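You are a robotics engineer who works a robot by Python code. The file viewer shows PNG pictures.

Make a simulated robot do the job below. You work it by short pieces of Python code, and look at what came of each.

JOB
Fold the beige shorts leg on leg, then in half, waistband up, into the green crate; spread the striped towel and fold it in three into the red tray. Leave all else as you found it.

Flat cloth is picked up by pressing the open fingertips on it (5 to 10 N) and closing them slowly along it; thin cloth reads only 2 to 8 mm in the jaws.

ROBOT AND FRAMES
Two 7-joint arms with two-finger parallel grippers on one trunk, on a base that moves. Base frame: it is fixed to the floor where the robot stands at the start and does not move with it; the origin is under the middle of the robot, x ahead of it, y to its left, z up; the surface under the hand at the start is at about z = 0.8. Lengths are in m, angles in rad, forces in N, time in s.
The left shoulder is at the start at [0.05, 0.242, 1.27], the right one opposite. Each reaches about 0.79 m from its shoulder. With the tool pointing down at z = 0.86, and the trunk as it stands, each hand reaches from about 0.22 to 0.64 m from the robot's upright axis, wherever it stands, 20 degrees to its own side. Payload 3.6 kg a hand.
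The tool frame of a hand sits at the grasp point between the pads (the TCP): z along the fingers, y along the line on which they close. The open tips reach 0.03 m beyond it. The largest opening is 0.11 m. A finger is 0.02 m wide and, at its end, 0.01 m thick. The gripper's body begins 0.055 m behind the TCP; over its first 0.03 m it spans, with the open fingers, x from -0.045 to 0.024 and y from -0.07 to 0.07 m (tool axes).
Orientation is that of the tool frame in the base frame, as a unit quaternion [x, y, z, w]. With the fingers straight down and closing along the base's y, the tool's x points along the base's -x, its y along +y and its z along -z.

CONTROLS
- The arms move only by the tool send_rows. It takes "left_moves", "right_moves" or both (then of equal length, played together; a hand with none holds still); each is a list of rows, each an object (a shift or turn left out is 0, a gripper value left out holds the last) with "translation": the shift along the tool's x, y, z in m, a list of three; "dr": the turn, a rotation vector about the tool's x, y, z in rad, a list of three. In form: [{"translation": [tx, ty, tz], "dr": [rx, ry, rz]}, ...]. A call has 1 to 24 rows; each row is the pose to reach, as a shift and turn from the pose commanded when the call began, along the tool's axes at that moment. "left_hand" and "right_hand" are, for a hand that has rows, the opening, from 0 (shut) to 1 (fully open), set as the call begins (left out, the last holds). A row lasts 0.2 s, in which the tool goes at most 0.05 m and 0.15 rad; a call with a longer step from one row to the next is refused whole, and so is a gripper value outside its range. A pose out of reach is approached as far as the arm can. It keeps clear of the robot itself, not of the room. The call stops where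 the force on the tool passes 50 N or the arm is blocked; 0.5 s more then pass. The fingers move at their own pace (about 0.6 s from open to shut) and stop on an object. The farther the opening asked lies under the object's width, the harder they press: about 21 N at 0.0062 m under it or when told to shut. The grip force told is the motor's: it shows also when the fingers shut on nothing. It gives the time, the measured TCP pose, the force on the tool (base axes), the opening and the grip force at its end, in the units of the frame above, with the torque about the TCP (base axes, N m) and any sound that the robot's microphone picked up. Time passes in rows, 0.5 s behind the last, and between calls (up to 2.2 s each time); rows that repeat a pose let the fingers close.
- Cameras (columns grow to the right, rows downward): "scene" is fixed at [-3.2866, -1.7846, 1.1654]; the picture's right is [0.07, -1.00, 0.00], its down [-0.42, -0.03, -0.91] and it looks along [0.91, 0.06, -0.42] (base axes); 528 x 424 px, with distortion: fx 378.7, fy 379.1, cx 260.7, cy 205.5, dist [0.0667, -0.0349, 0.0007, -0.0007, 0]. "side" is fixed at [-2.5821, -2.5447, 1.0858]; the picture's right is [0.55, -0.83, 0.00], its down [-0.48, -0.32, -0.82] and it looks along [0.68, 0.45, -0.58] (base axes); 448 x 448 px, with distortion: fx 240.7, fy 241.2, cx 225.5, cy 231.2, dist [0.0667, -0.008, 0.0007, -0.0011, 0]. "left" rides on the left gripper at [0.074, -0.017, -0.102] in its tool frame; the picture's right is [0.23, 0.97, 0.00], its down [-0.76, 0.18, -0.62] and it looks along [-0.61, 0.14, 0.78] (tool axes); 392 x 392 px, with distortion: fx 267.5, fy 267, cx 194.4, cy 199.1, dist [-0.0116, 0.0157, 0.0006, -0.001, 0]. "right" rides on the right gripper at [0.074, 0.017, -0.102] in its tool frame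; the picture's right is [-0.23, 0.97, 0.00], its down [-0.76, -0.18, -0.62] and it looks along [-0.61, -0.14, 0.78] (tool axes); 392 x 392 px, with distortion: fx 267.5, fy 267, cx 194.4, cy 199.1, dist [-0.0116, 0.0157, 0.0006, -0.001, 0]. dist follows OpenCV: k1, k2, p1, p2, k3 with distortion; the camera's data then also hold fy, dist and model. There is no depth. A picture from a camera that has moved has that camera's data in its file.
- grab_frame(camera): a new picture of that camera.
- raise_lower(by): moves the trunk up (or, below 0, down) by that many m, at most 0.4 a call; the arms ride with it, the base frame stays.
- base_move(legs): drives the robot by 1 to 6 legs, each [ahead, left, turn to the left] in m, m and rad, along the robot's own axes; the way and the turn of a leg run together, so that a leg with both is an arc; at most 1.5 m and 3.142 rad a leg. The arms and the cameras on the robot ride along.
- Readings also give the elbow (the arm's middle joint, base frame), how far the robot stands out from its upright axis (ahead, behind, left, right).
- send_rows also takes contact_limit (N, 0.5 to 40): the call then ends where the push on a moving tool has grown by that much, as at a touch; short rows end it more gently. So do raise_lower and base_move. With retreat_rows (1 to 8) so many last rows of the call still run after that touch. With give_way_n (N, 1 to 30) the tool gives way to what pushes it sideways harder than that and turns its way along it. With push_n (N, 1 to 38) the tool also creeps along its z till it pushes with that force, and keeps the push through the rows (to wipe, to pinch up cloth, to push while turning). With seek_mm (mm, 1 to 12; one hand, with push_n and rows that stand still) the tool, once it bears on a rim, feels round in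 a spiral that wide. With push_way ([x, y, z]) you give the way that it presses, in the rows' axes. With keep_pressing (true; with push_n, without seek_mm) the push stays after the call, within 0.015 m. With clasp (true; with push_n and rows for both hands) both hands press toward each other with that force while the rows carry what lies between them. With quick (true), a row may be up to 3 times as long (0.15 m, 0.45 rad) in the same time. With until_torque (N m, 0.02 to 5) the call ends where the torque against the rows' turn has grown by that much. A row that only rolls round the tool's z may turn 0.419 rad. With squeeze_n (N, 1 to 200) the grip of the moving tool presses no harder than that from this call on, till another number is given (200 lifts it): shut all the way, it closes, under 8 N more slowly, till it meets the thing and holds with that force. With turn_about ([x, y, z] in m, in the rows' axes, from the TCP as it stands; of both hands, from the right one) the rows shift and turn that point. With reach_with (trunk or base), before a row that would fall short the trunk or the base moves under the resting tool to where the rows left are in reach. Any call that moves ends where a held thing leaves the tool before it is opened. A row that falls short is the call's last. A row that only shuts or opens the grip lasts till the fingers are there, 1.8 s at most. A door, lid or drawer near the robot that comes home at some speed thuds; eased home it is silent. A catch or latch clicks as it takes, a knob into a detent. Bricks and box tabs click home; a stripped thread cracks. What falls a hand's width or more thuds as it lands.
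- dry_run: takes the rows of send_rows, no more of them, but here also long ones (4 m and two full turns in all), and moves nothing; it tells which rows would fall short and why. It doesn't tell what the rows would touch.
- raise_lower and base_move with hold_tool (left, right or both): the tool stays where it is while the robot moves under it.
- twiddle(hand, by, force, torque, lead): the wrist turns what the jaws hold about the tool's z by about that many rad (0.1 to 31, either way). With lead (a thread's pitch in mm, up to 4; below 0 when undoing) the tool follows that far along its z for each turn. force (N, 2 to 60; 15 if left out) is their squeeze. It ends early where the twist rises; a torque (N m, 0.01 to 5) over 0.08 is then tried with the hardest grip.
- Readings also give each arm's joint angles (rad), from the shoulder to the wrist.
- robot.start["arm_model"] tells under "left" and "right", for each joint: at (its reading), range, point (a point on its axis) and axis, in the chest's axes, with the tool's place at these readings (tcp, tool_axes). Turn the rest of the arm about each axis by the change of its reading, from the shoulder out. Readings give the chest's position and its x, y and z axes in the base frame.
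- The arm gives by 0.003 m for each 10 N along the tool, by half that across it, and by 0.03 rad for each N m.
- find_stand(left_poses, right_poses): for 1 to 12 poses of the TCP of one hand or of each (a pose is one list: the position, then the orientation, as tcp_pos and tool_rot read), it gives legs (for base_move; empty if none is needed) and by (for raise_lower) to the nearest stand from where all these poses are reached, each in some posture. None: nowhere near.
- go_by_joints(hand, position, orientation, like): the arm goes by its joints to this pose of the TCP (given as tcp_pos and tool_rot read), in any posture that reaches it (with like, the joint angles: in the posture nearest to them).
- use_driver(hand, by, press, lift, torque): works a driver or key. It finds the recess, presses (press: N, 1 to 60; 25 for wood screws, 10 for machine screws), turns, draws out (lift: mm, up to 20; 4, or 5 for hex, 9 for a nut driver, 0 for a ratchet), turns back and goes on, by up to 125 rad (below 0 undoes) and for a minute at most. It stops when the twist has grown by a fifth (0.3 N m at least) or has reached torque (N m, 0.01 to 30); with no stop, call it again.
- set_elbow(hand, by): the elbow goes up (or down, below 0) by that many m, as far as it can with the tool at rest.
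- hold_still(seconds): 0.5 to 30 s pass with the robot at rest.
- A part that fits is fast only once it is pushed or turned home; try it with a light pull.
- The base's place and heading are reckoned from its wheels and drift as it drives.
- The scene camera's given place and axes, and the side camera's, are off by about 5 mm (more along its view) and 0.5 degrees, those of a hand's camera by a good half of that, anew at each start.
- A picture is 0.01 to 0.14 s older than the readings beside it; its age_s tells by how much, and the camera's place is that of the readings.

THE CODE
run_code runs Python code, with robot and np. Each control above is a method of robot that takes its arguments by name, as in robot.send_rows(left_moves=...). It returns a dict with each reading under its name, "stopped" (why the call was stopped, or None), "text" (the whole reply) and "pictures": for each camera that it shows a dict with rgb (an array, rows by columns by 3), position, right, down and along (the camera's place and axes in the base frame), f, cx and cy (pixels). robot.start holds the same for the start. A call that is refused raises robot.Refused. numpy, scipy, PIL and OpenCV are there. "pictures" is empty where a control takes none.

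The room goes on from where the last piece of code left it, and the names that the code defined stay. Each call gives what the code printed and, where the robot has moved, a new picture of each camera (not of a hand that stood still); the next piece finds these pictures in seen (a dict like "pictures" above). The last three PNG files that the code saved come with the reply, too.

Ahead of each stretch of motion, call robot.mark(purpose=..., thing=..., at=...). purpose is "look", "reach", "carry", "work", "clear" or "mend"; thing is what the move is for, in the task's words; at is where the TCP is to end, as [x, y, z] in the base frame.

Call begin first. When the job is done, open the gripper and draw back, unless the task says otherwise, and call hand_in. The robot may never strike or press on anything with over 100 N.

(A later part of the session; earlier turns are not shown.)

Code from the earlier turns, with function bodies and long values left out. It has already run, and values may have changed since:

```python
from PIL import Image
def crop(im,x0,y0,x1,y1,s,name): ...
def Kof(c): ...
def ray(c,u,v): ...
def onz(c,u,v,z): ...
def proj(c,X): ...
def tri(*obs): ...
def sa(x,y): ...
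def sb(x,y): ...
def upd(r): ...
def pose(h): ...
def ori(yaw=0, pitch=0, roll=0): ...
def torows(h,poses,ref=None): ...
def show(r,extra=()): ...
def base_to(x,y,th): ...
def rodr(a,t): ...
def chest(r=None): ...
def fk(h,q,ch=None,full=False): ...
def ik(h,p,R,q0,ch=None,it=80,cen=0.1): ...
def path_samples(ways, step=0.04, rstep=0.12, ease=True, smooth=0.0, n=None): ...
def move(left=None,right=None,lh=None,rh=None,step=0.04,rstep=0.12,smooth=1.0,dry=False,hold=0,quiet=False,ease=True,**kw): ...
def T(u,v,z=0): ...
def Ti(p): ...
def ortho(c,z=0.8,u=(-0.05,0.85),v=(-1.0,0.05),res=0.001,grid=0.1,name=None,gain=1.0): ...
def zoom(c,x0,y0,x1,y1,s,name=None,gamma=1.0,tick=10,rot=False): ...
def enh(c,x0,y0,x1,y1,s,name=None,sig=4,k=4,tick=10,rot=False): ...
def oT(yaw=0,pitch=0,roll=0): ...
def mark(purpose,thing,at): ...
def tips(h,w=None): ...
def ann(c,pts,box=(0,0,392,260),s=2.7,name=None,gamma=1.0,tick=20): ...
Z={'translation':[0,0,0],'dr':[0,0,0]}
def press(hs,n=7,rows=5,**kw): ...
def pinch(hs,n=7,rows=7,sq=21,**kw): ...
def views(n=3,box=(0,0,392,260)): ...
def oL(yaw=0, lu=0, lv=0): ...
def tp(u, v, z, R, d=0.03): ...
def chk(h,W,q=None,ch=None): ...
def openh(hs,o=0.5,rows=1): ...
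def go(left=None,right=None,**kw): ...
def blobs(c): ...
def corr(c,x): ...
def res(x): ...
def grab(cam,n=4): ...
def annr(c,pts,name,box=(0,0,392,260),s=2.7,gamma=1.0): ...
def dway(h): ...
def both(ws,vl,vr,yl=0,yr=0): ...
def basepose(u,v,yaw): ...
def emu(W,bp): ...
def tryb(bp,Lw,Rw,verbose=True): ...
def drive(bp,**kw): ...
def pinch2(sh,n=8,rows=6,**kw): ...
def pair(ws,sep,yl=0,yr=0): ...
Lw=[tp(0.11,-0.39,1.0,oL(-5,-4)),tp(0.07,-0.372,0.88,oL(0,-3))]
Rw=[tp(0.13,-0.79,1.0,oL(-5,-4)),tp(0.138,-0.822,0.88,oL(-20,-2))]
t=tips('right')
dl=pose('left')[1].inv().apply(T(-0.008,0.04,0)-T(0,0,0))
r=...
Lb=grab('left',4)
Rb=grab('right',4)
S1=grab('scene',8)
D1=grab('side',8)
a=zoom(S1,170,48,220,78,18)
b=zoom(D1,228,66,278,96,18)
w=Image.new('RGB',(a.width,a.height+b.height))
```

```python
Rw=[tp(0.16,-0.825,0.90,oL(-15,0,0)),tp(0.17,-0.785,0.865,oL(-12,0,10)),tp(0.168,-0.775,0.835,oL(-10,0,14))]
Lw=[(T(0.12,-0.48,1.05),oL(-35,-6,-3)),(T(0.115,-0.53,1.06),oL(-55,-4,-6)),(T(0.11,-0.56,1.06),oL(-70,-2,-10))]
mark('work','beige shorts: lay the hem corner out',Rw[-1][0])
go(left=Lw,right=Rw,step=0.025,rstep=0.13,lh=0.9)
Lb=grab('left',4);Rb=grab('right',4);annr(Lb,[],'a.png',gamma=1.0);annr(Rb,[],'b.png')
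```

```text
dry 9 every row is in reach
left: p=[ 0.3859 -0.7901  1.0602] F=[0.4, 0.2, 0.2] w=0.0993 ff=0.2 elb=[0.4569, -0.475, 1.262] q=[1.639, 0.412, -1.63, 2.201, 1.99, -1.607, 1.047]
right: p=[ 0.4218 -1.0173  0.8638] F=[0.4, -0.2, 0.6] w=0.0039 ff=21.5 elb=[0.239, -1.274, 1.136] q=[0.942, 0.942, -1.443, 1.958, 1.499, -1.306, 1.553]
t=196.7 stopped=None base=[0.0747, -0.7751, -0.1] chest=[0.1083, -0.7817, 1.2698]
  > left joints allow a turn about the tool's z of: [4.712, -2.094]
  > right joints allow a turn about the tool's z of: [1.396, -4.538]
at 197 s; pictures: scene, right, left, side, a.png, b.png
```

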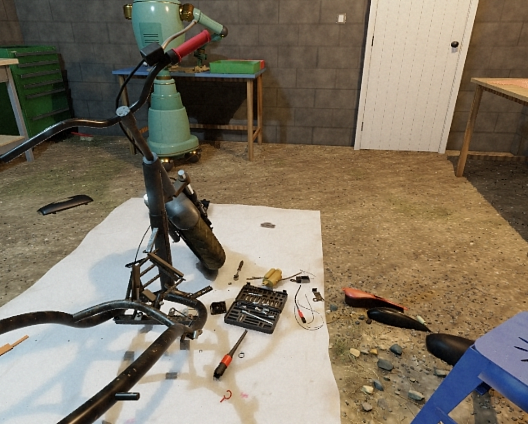

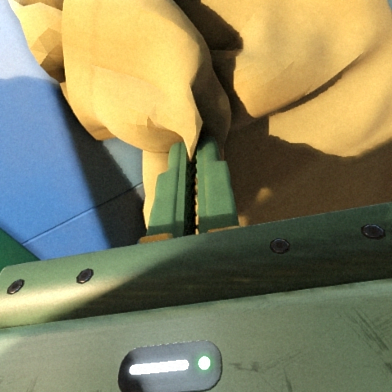

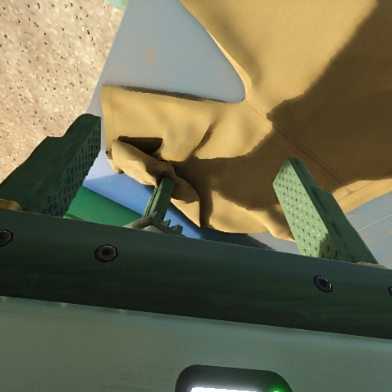

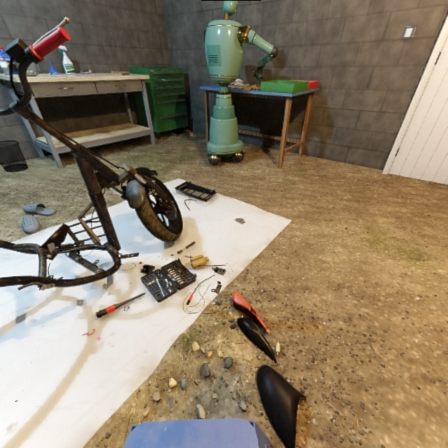

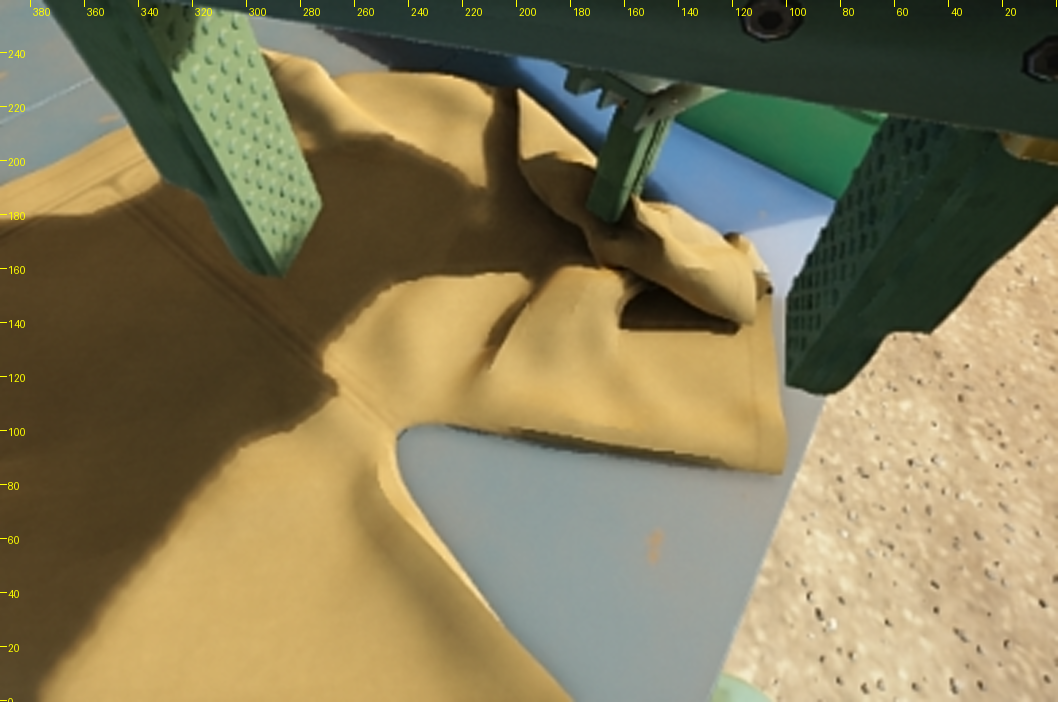

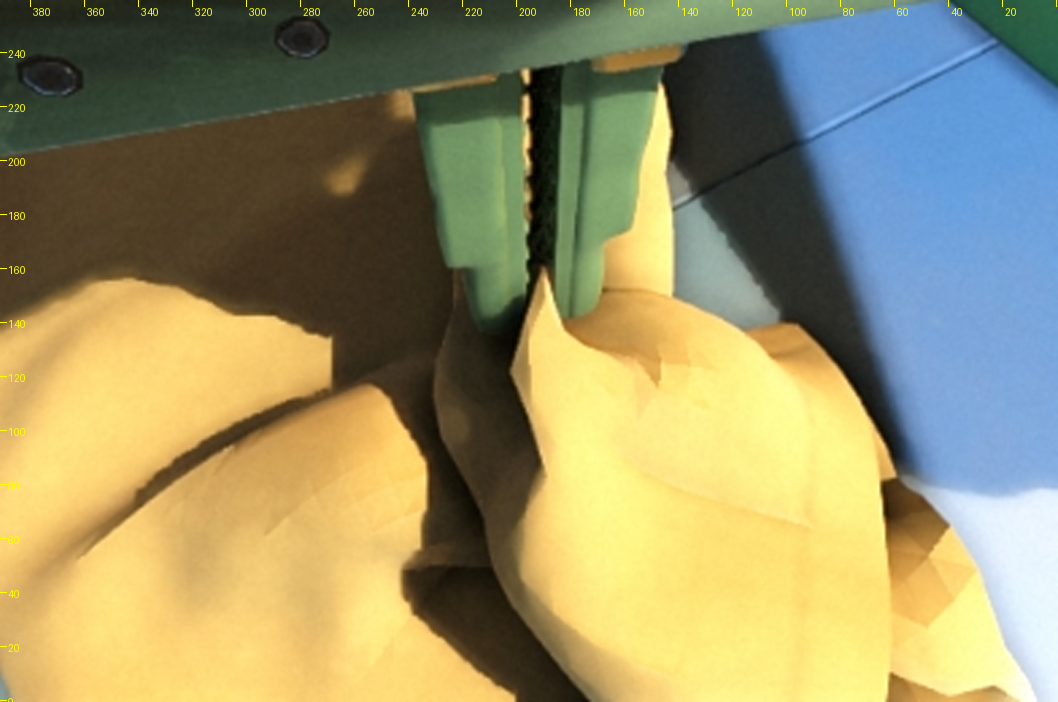

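```python
mark('clear','beige shorts',T(0.11,-0.80,1.04))
openh(['right'],0.3)
go(right=[tp(0.165,-0.785,0.89,oL(-8,0,10)),(T(0.12,-0.82,1.02),oL(8,-10,2))],rh=0.9)
Rb=grab('right',8);Lb=grab('left',6)
annr(Rb,[],'a.png',gamma=1.3);zoom(Lb,90,70,240,240,6,'b.png',rot=True);ortho(Rb,name='c.png',u=(-0.02,0.3),v=(-0.95,-0.6),res=0.0004,z=0.81,grid=0.05)
```

```text
dry 6 every row is in reach
left: p=[ 0.3859 -0.79    1.06  ] F=[0.3, 0.4, 0.3] w=0.0993 ff=0.1 elb=[0.457, -0.474, 1.262] q=[1.637, 0.412, -1.63, 2.201, 1.99, -1.606, 1.049]
right: p=[ 0.37   -1.0491  1.0202] F=[-0.2, -0.2, -0.3] w=0.0991 ff=0.1 elb=[0.2428, -1.301, 1.222] q=[1.367, 1.082, -1.471, 2.274, 2.159, -1.909, 1.665]
t=199.5 stopped=None base=[0.0747, -0.7751, -0.1] chest=[0.1083, -0.7818, 1.2697]
  > right joints allow a turn about the tool's z of: [1.396, -5.236]
at 199 s; pictures: scene, right, side, a.png, b.png, c.png
```

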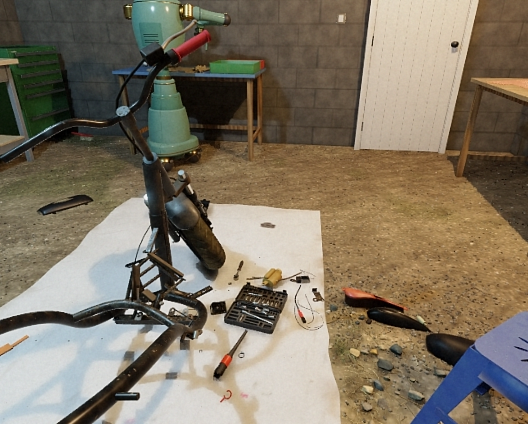

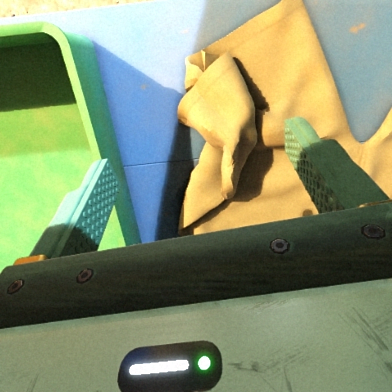

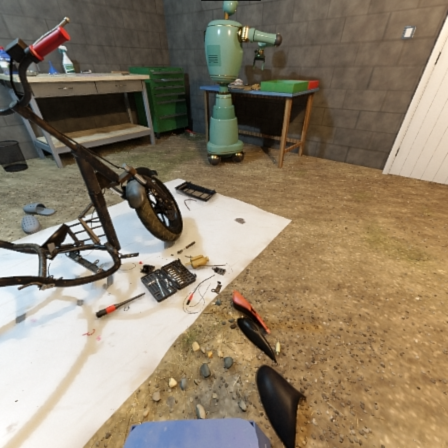

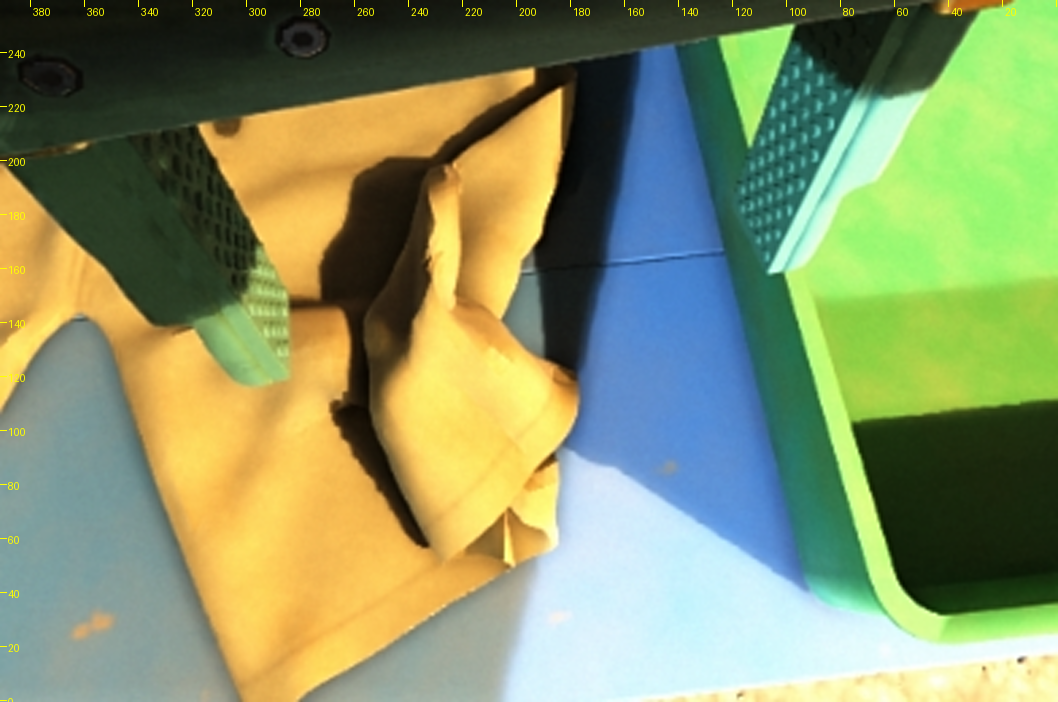

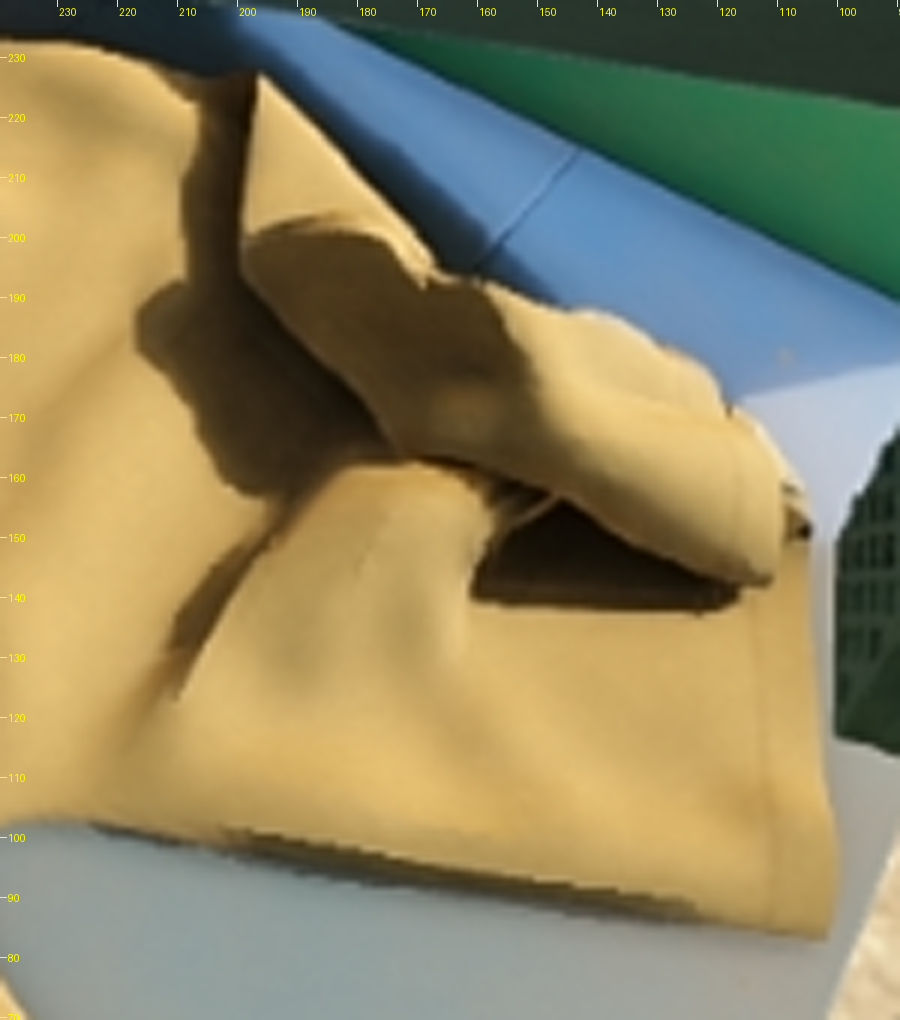

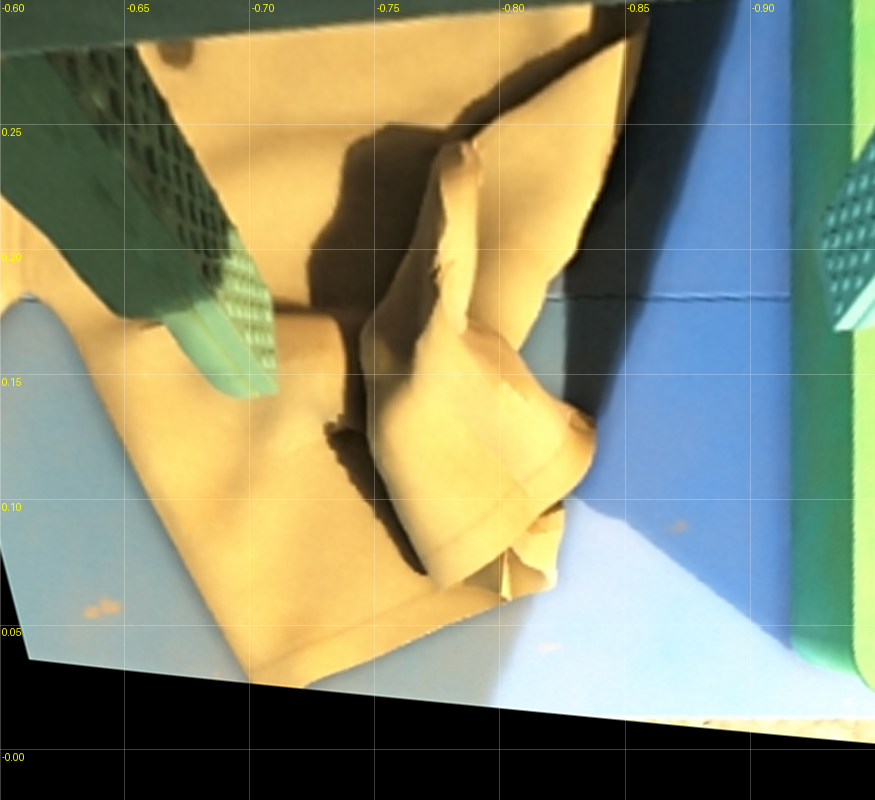

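```python
for k,(a,b) in {'hem in end':((228,52),(111,142)),'stitch in':((233,62),(118,142)),'ridge end':((226,198),(186,203)),'fold far':((180,229),(196.5,227)),'small':((203,50),(104.5,151)),'hem out':((177.5,112),(124,179))}.items():
    X,e=tri((Rb,*a),(Lb,*b));print(k,Ti(X),e)
enh(Rb,165,35,265,165,8,'a.png',rot=True,sig=3,k=8)
bp=basepose(-0.20,-0.82,28)
tryb(bp,[tp(0.12,-0.75,1.0,oL(10,0)),tp(0.105,-0.805,0.9,oL(40,0)),tp(0.105,-0.805,0.815,oL(40,0))],[tp(0.36,-0.76,1.0,oL(0,20)),tp(0.43,-0.74,0.9,oL(0,22)),tp(0.46,-0.74,0.80,oL(0,22))])
```

```text
hem in end [ 0.0635 -0.7758  0.8148] [0.0016, 0.0016]
stitch in [ 0.073  -0.7705  0.8128] [0.0021, 0.0021]
ridge end [ 0.2182 -0.7889  0.8454] [0.0045, 0.0045]
fold far [ 0.2767 -0.8536  0.8239] [0.0005, 0.0005]
small [ 0.0599 -0.8018  0.8122] [0.0007, 0.0007]
hem out [ 0.1145 -0.8363  0.8164] [0.0056, 0.0056]
dry 16 every row is in reach
left [ 0.075 -0.706  0.845] [ 0.9  -0.17 -1.63  1.44  1.43 -1.89  2.45] err 0.0 mg 0.24 [ 0.07 -0.42  1.06]
right [ 0.409 -0.81   0.828] [ 1.02  0.35 -1.24  0.94  1.04 -1.33  1.56] err 0.0 mg 0.75 [ 0.1 -0.9  1.1]
at 199 s; pictures: scene, side, a.png
```

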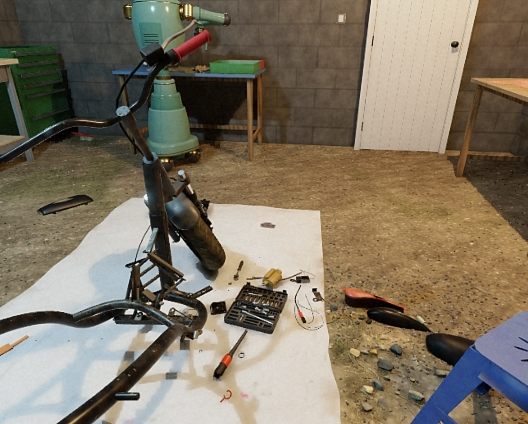

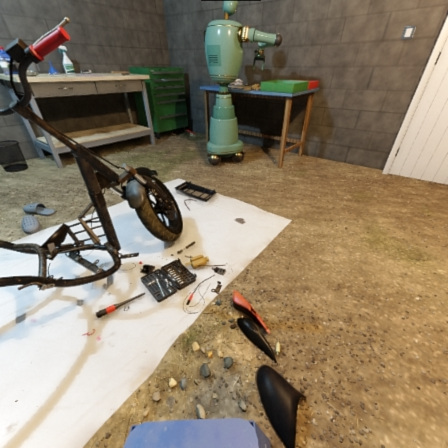

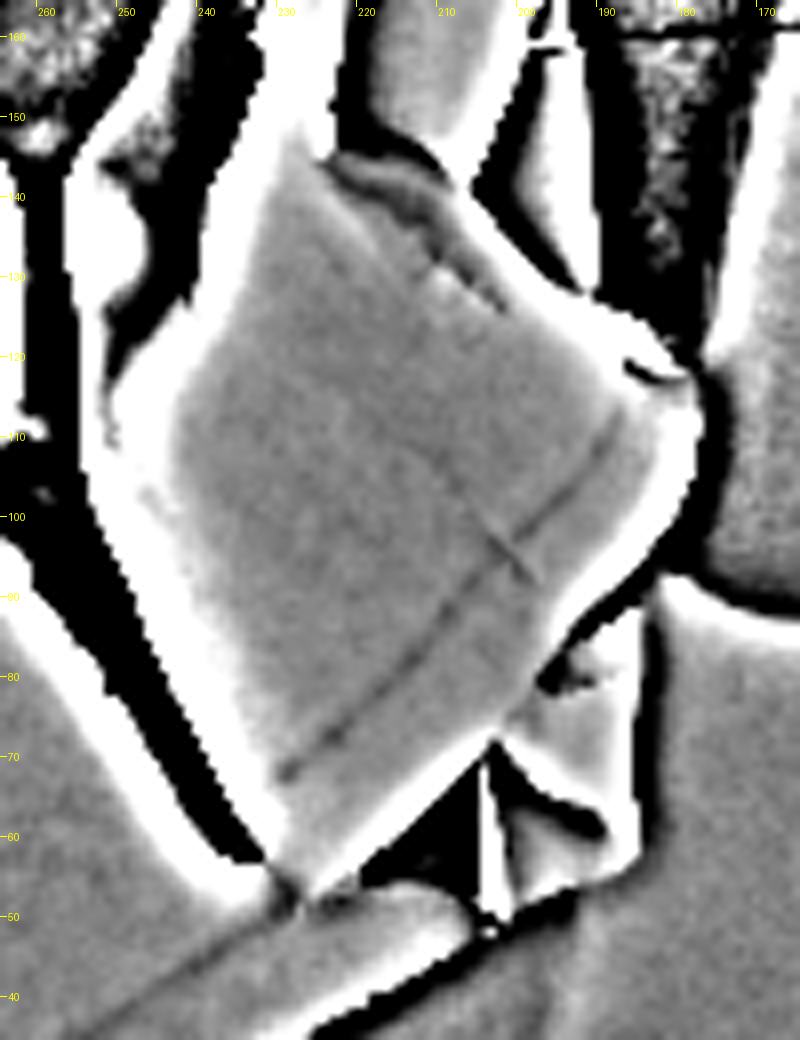

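```python
g=Ti(onz(Rb,203,98,0.83));print(g,Ti(onz(Rb,192,88,0.83)),Ti(onz(Rb,218,115,0.835)))
Rprev=Rb
mark('reach','beige shorts, right side corners',T(g[0],g[1],0.92))
drive(bp)
Lw=[tp(0.09,-0.74,0.98,oL(0,0,-3)),tp(g[0],g[1],0.89,oL(38,0))]
Rw=[tp(0.33,-0.82,0.98,oL(15,8)),tp(0.435,-0.742,0.885,oL(0,22))]
go(left=Lw,right=Rw,lh=0.5,rh=0.62,rstep=0.14)
Lb=grab('left',6);Rb=grab('right',4)
t=tips('left');t[:,2]=0.825
annr(Lb,[*t,T(*g)],'a.png',gamma=1.2)
annr(Rb,[T(0.455,-0.742+0.034,0.805),T(0.455,-0.742-0.034,0.8)],'b.png')
enh(Lb,110,40,290,200,5.5,'c.png',rot=True,sig=3,k=8)
```

```text
[ 0.1061 -0.8067  0.83  ] [ 0.0949 -0.8174  0.83  ] [ 0.1247 -0.792   0.835 ]
left: p=[ 0.3326 -0.8864  1.0604] F=[0.1, 0.1, 0.2] w=0.0993 ff=0.0 elb=[0.246, -0.574, 1.2621] q=[1.639, 0.412, -1.63, 2.201, 1.99, -1.606, 1.049]
right: p=[ 0.4411 -1.1225  1.0206] F=[0.2, 0.2, -0.5] w=0.0991 ff=0.0 elb=[0.4481, -1.404, 1.223] q=[1.37, 1.082, -1.471, 2.274, 2.162, -1.913, 1.667]
t=202.0 stopped=None base=[0.0554, -1.0205, 0.389] chest=[0.084, -1.0109, 1.2698]
base in table [-0.1959 -0.822 ] 27.988058230589026
dry 12 every row is in reach
left: p=[ 0.3568 -1.0355  0.9201] F=[0.0, 0.3, 0.0] w=0.0551 ff=0.0 elb=[0.319, -0.772, 1.2241] q=[1.545, -0.283, -2.002, 1.599, 1.843, -1.391, 2.494]
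right: p=[ 0.6797 -1.0021  0.9129] F=[0.0, -0.5, -0.1] w=0.0681 ff=0.0 elb=[0.4849, -1.2488, 1.153] q=[1.223, 0.532, -1.461, 1.342, 1.302, -1.545, 1.854]
t=204.9 stopped=None base=[0.0554, -1.0202, 0.389] chest=[0.0837, -1.01, 1.2698]
  > left joints allow a turn about the tool's z of: [5.585, -0.524]
  > right joints allow a turn about the tool's z of: [1.222, -4.887]
at 205 s; pictures: scene, right, left, side, a.png, b.png, c.png
```

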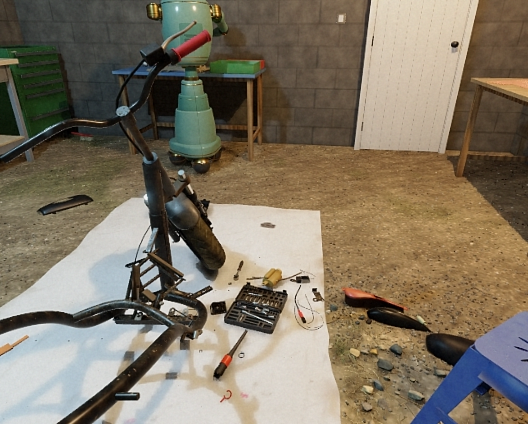

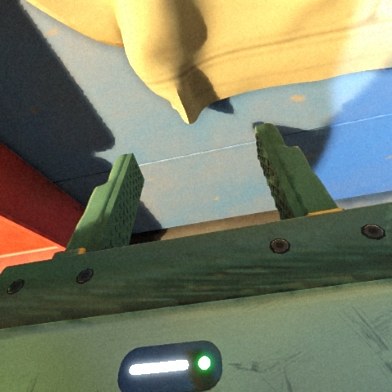

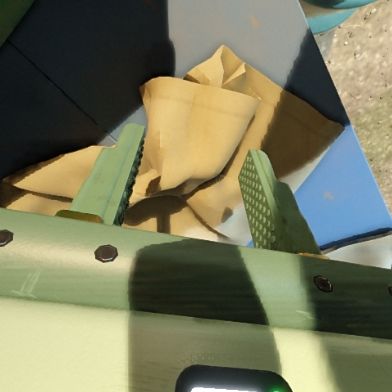

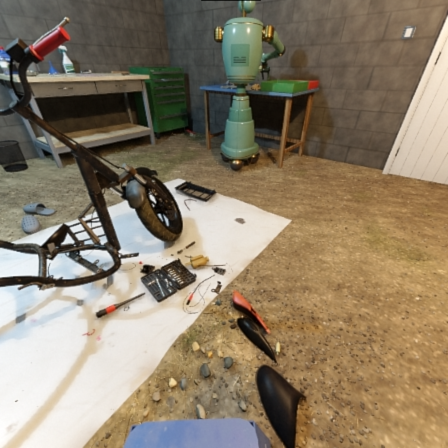

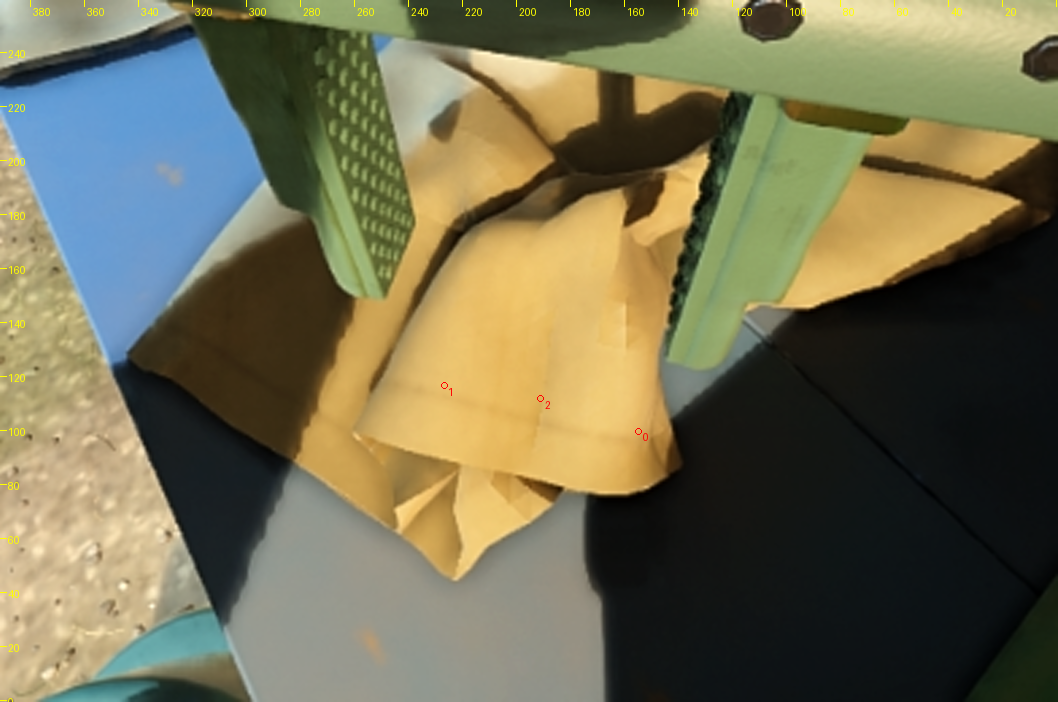

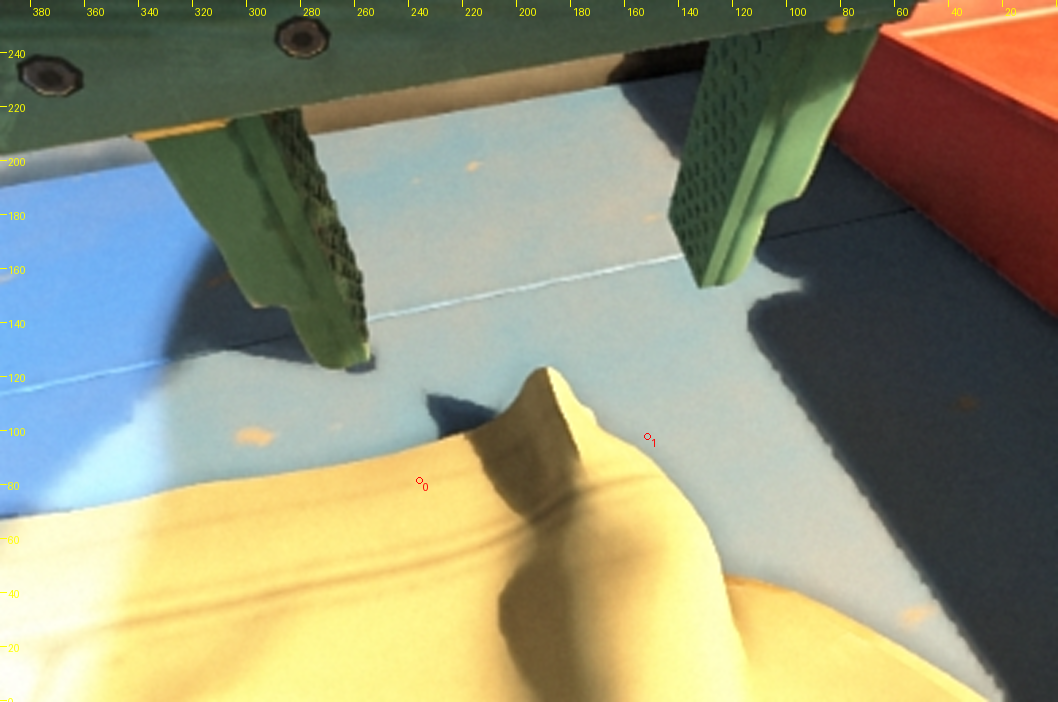

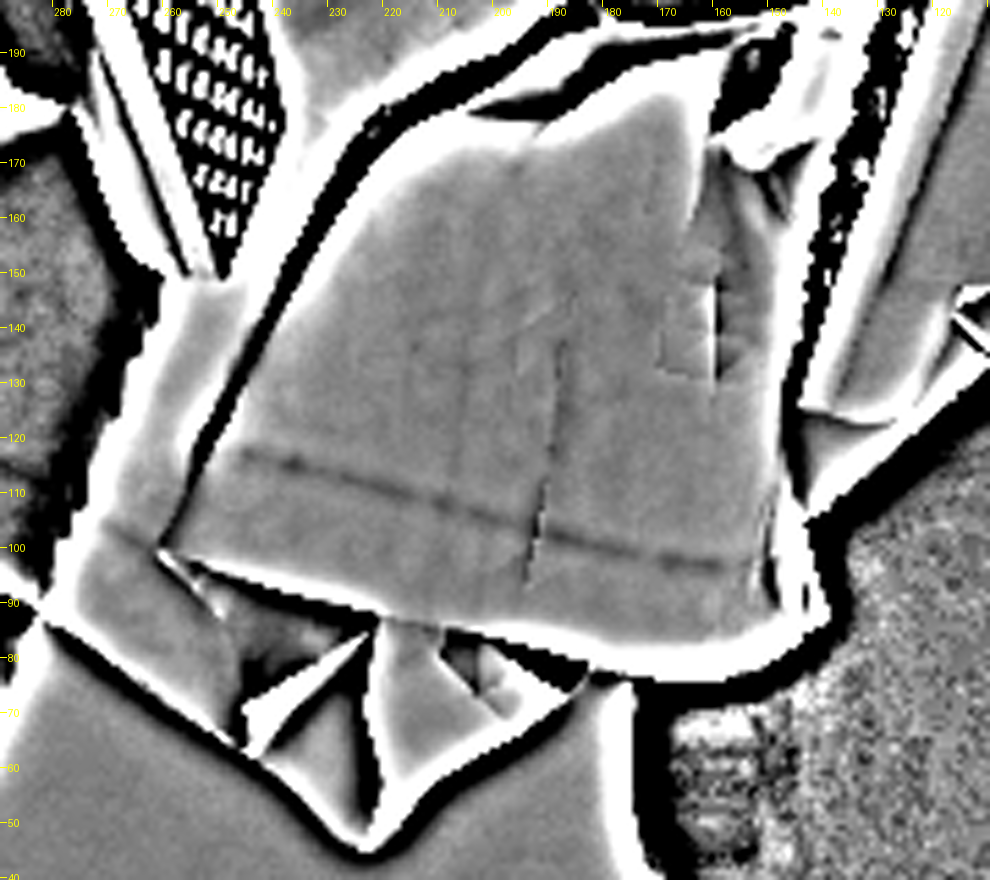

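```python
g=Ti(onz(Lb,158,104,0.82));print(g)
Lw=[tp(g[0],g[1],0.85,oL(38,0)),tp(g[0],g[1],0.81,oL(38,0))]
Rw=[tp(0.449,-0.748,0.85,oL(0,22)),tp(0.459,-0.749,0.812,oL(0,22))]
mark('reach','beige shorts, right side corners',Lw[-1][0])
go(left=Lw,right=Rw,step=0.025,lh=0.5,rh=0.62,quiet=True)
def press_to(hs,n=6,rows=4,**kw):
    r=press(hs,n=n,rows=rows,**kw)
    for k in range(2):
        if min(r[h+'_ft_force'][2] for h in hs)<0.55*n: r=press(hs,n=n,rows=3,**kw)
    return r
press_to(['left','right'])
Lb3=grab('left',1)
pinch(['left','right'],n=6,rows=4)
Lb=grab('left',2);Rb=grab('right',2);annr(Lb3,[],'c.png');annr(Lb,[],'a.png');annr(Rb,[],'b.png')
```

```text
[ 0.1242 -0.824   0.82  ]
dry 5 every row is in reach
left: p=[ 0.3737 -1.0537  0.8375] F=[-0.2, 0.3, 2.4] w=0.0551 ff=0.1 elb=[0.2909, -0.7971, 1.132] q=[1.201, -0.323, -1.969, 1.285, 1.627, -1.466, 2.349]
right: p=[ 0.7047 -1.0116  0.8351] F=[-0.4, -0.7, 4.3] w=0.0679 ff=0.0 elb=[0.4709, -1.2168, 1.1207] q=[1.126, 0.412, -1.47, 0.997, 1.175, -1.264, 1.637]
t=207.6 stopped=None base=[0.0554, -1.0202, 0.389] chest=[0.083, -1.0102, 1.2698]
  > left joints allow a turn about the tool's z of: [5.236, -0.698]
  > right joints allow a turn about the tool's z of: [1.396, -4.712]
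left: p=[ 0.3739 -1.0535  0.8365] F=[0.0, 0.4, 4.7] w=0.0551 ff=0.1 elb=[0.2899, -0.7969, 1.1321] q=[1.199, -0.325, -1.97, 1.279, 1.625, -1.466, 2.347]
right: p=[ 0.7056 -1.0113  0.8349] F=[-0.9, -1.2, 5.8] w=0.0679 ff=0.0 elb=[0.4709, -1.2168, 1.1207] q=[1.126, 0.412, -1.468, 0.993, 1.175, -1.258, 1.632]
t=208.4 stopped=None base=[0.0554, -1.0202, 0.389] chest=[0.0829, -1.0101, 1.2697]
  > left joints allow a turn about the tool's z of: [5.236, -0.698]
  > right joints allow a turn about the tool's z of: [1.396, -4.712]
left: p=[ 0.3736 -1.0541  0.8357] F=[0.0, 0.6, 5.8] w=0.0081 ff=13.9 elb=[0.2901, -0.798, 1.1308] q=[1.196, -0.326, -1.97, 1.276, 1.623, -1.464, 2.346]
right: p=[ 0.7059 -1.0106  0.8358] F=[-0.6, 0.8, 5.9] w=0.0068 ff=12.2 elb=[0.4709, -1.2168, 1.1207] q=[1.126, 0.41, -1.466, 0.99, 1.178, -1.26, 1.623]
t=210.2 stopped=None base=[0.0554, -1.0202, 0.389] chest=[0.0828, -1.0099, 1.2697]
  > left joints allow a turn about the tool's z of: [5.236, -0.698]
  > right joints allow a turn about the tool's z of: [1.396, -4.712]
at 210 s; pictures: scene, right, left, side, c.png, a.png, b.png
```

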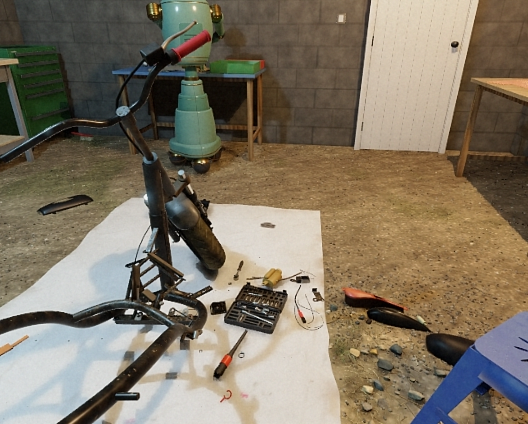

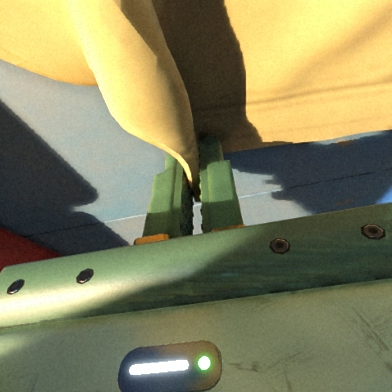

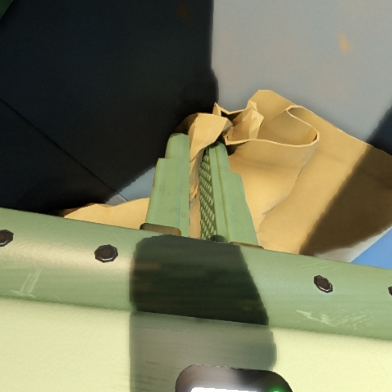

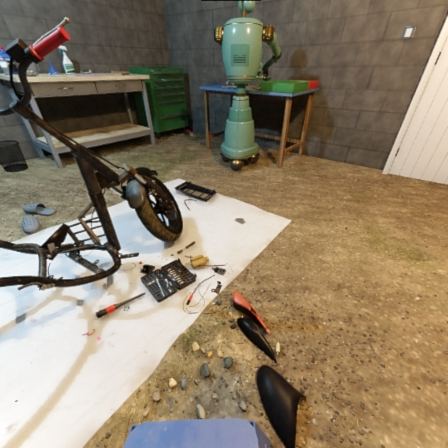

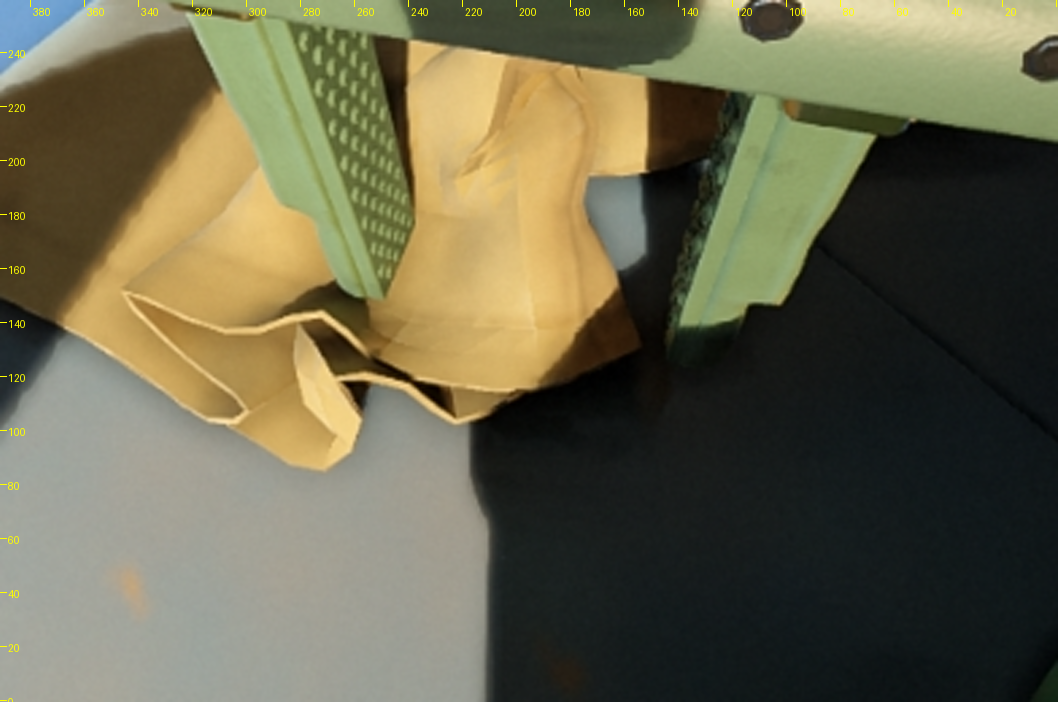

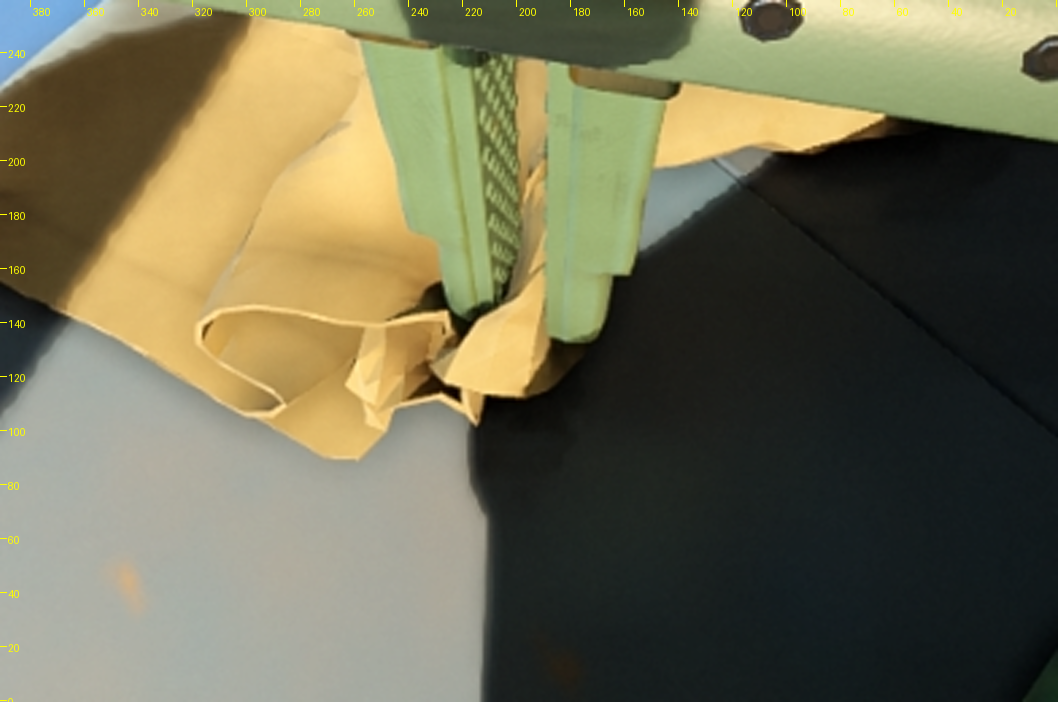

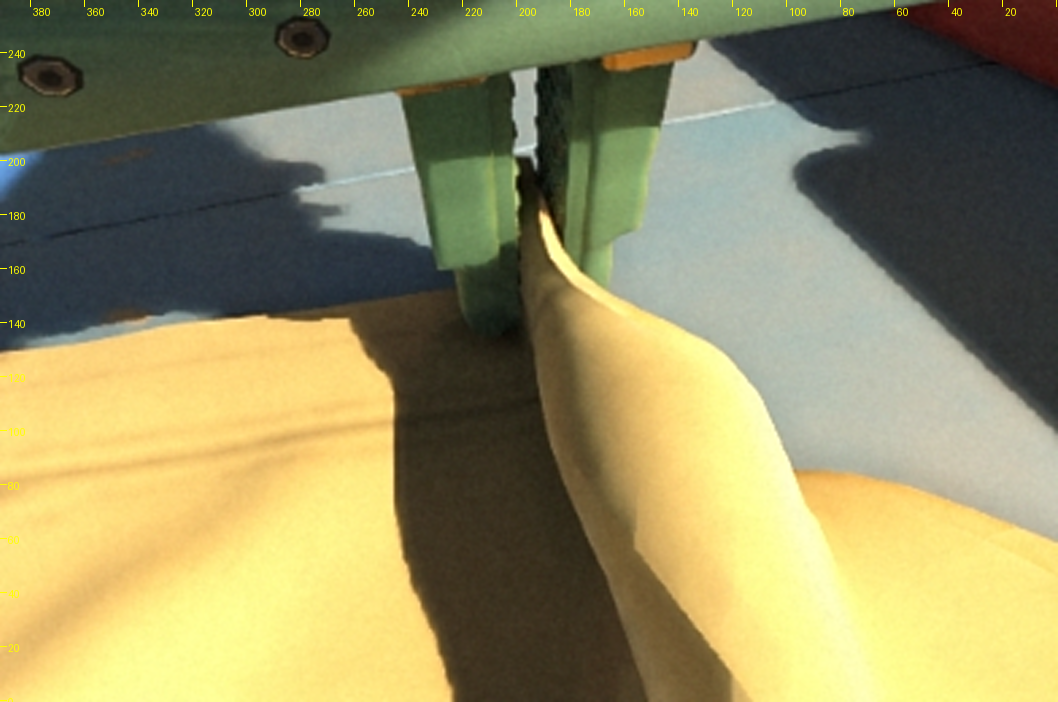

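```python
Lw=[tp(0.112,-0.828,0.86,oL(28,0)),tp(0.088,-0.818,0.93,oL(10,0)),tp(0.072,-0.775,0.995,oL(-5,0))]
Rw=[tp(0.46,-0.748,0.83,oL(0,22)),tp(0.462,-0.742,0.86,oL(0,23)),tp(0.463,-0.73,0.885,oL(0,24))]
mark('work','beige shorts: fold leg on leg',tp(0.055,-0.335,0.82,oL(0,0))[0])
go(left=Lw,right=Rw,step=0.025,lh=0,rh=0,squeeze_n=200)
L9,R9=views(2)
```

```text
dry 10 left hand would fall short: row 8, 9, 10 (row 8: the arm would meet the robot's body; short by 0.026 m and 0.087 rad; the last pose is in reach with the trunk moved by 0.1 m; with reach_with the robot looks for a place from which the rows are in reach)
Traceback (most recent call last):
  File "code70", line 5, in <module>
    go(left=Lw,right=Rw,step=0.025,lh=0,rh=0,squeeze_n=200)
    ~~^^^^^^^^^^^^^^^^^^^^^^^^^^^^^^^^^^^^^^^^^^^^^^^^^^^^^
  File "code23", line 5, in go
    if 'every row is in reach' not in r['text']: raise Exception('not in reach')
                                                 ^^^^^^^^^^^^^^^^^^^^^^^^^^^^^^^
Exception: not in reach
at 210 s; pictures: scene, side
```

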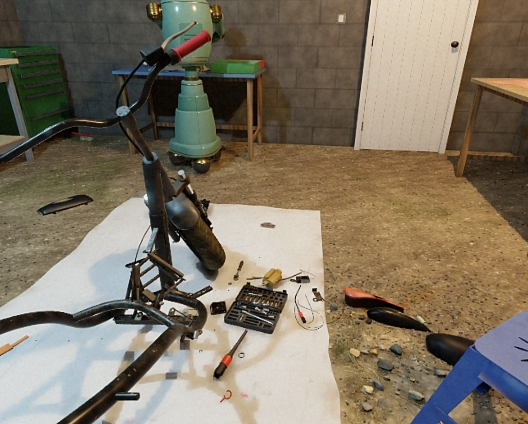

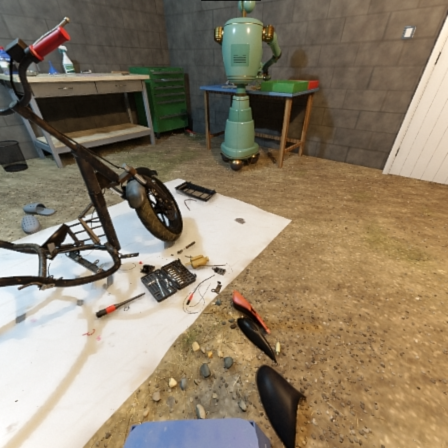

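```python
Lw=[tp(0.112,-0.828,0.86,oL(28,-5)),tp(0.09,-0.818,0.93,oL(10,-12)),tp(0.074,-0.775,0.995,oL(-5,-17))]
go(left=Lw,right=Rw,step=0.025,lh=0,rh=0,squeeze_n=200)
L9,R9=views(2)
```

```text
dry 10 every row is in reach
left: p=[ 0.3379 -1.      1.0214] F=[0.3, 0.3, -0.7] w=0.0047 ff=20.7 elb=[0.316, -0.7279, 1.233] q=[1.548, -0.134, -1.684, 1.653, 2.351, -1.897, 1.812]
right: p=[ 0.7086 -0.9934  0.9087] F=[-0.3, 0.0, -1.0] w=0.0055 ff=21.1 elb=[0.4839, -1.2241, 1.149] q=[1.22, 0.45, -1.428, 1.171, 1.248, -1.499, 1.768]
t=212.7 stopped=None base=[0.0554, -1.0202, 0.389] chest=[0.0838, -1.0098, 1.2696]
  > left joints allow a turn about the tool's z of: [5.411, -1.92]
  > right joints allow a turn about the tool's z of: [1.222, -4.712]
at 213 s; pictures: scene, right, left, side, a.png, b.png, c.png
```

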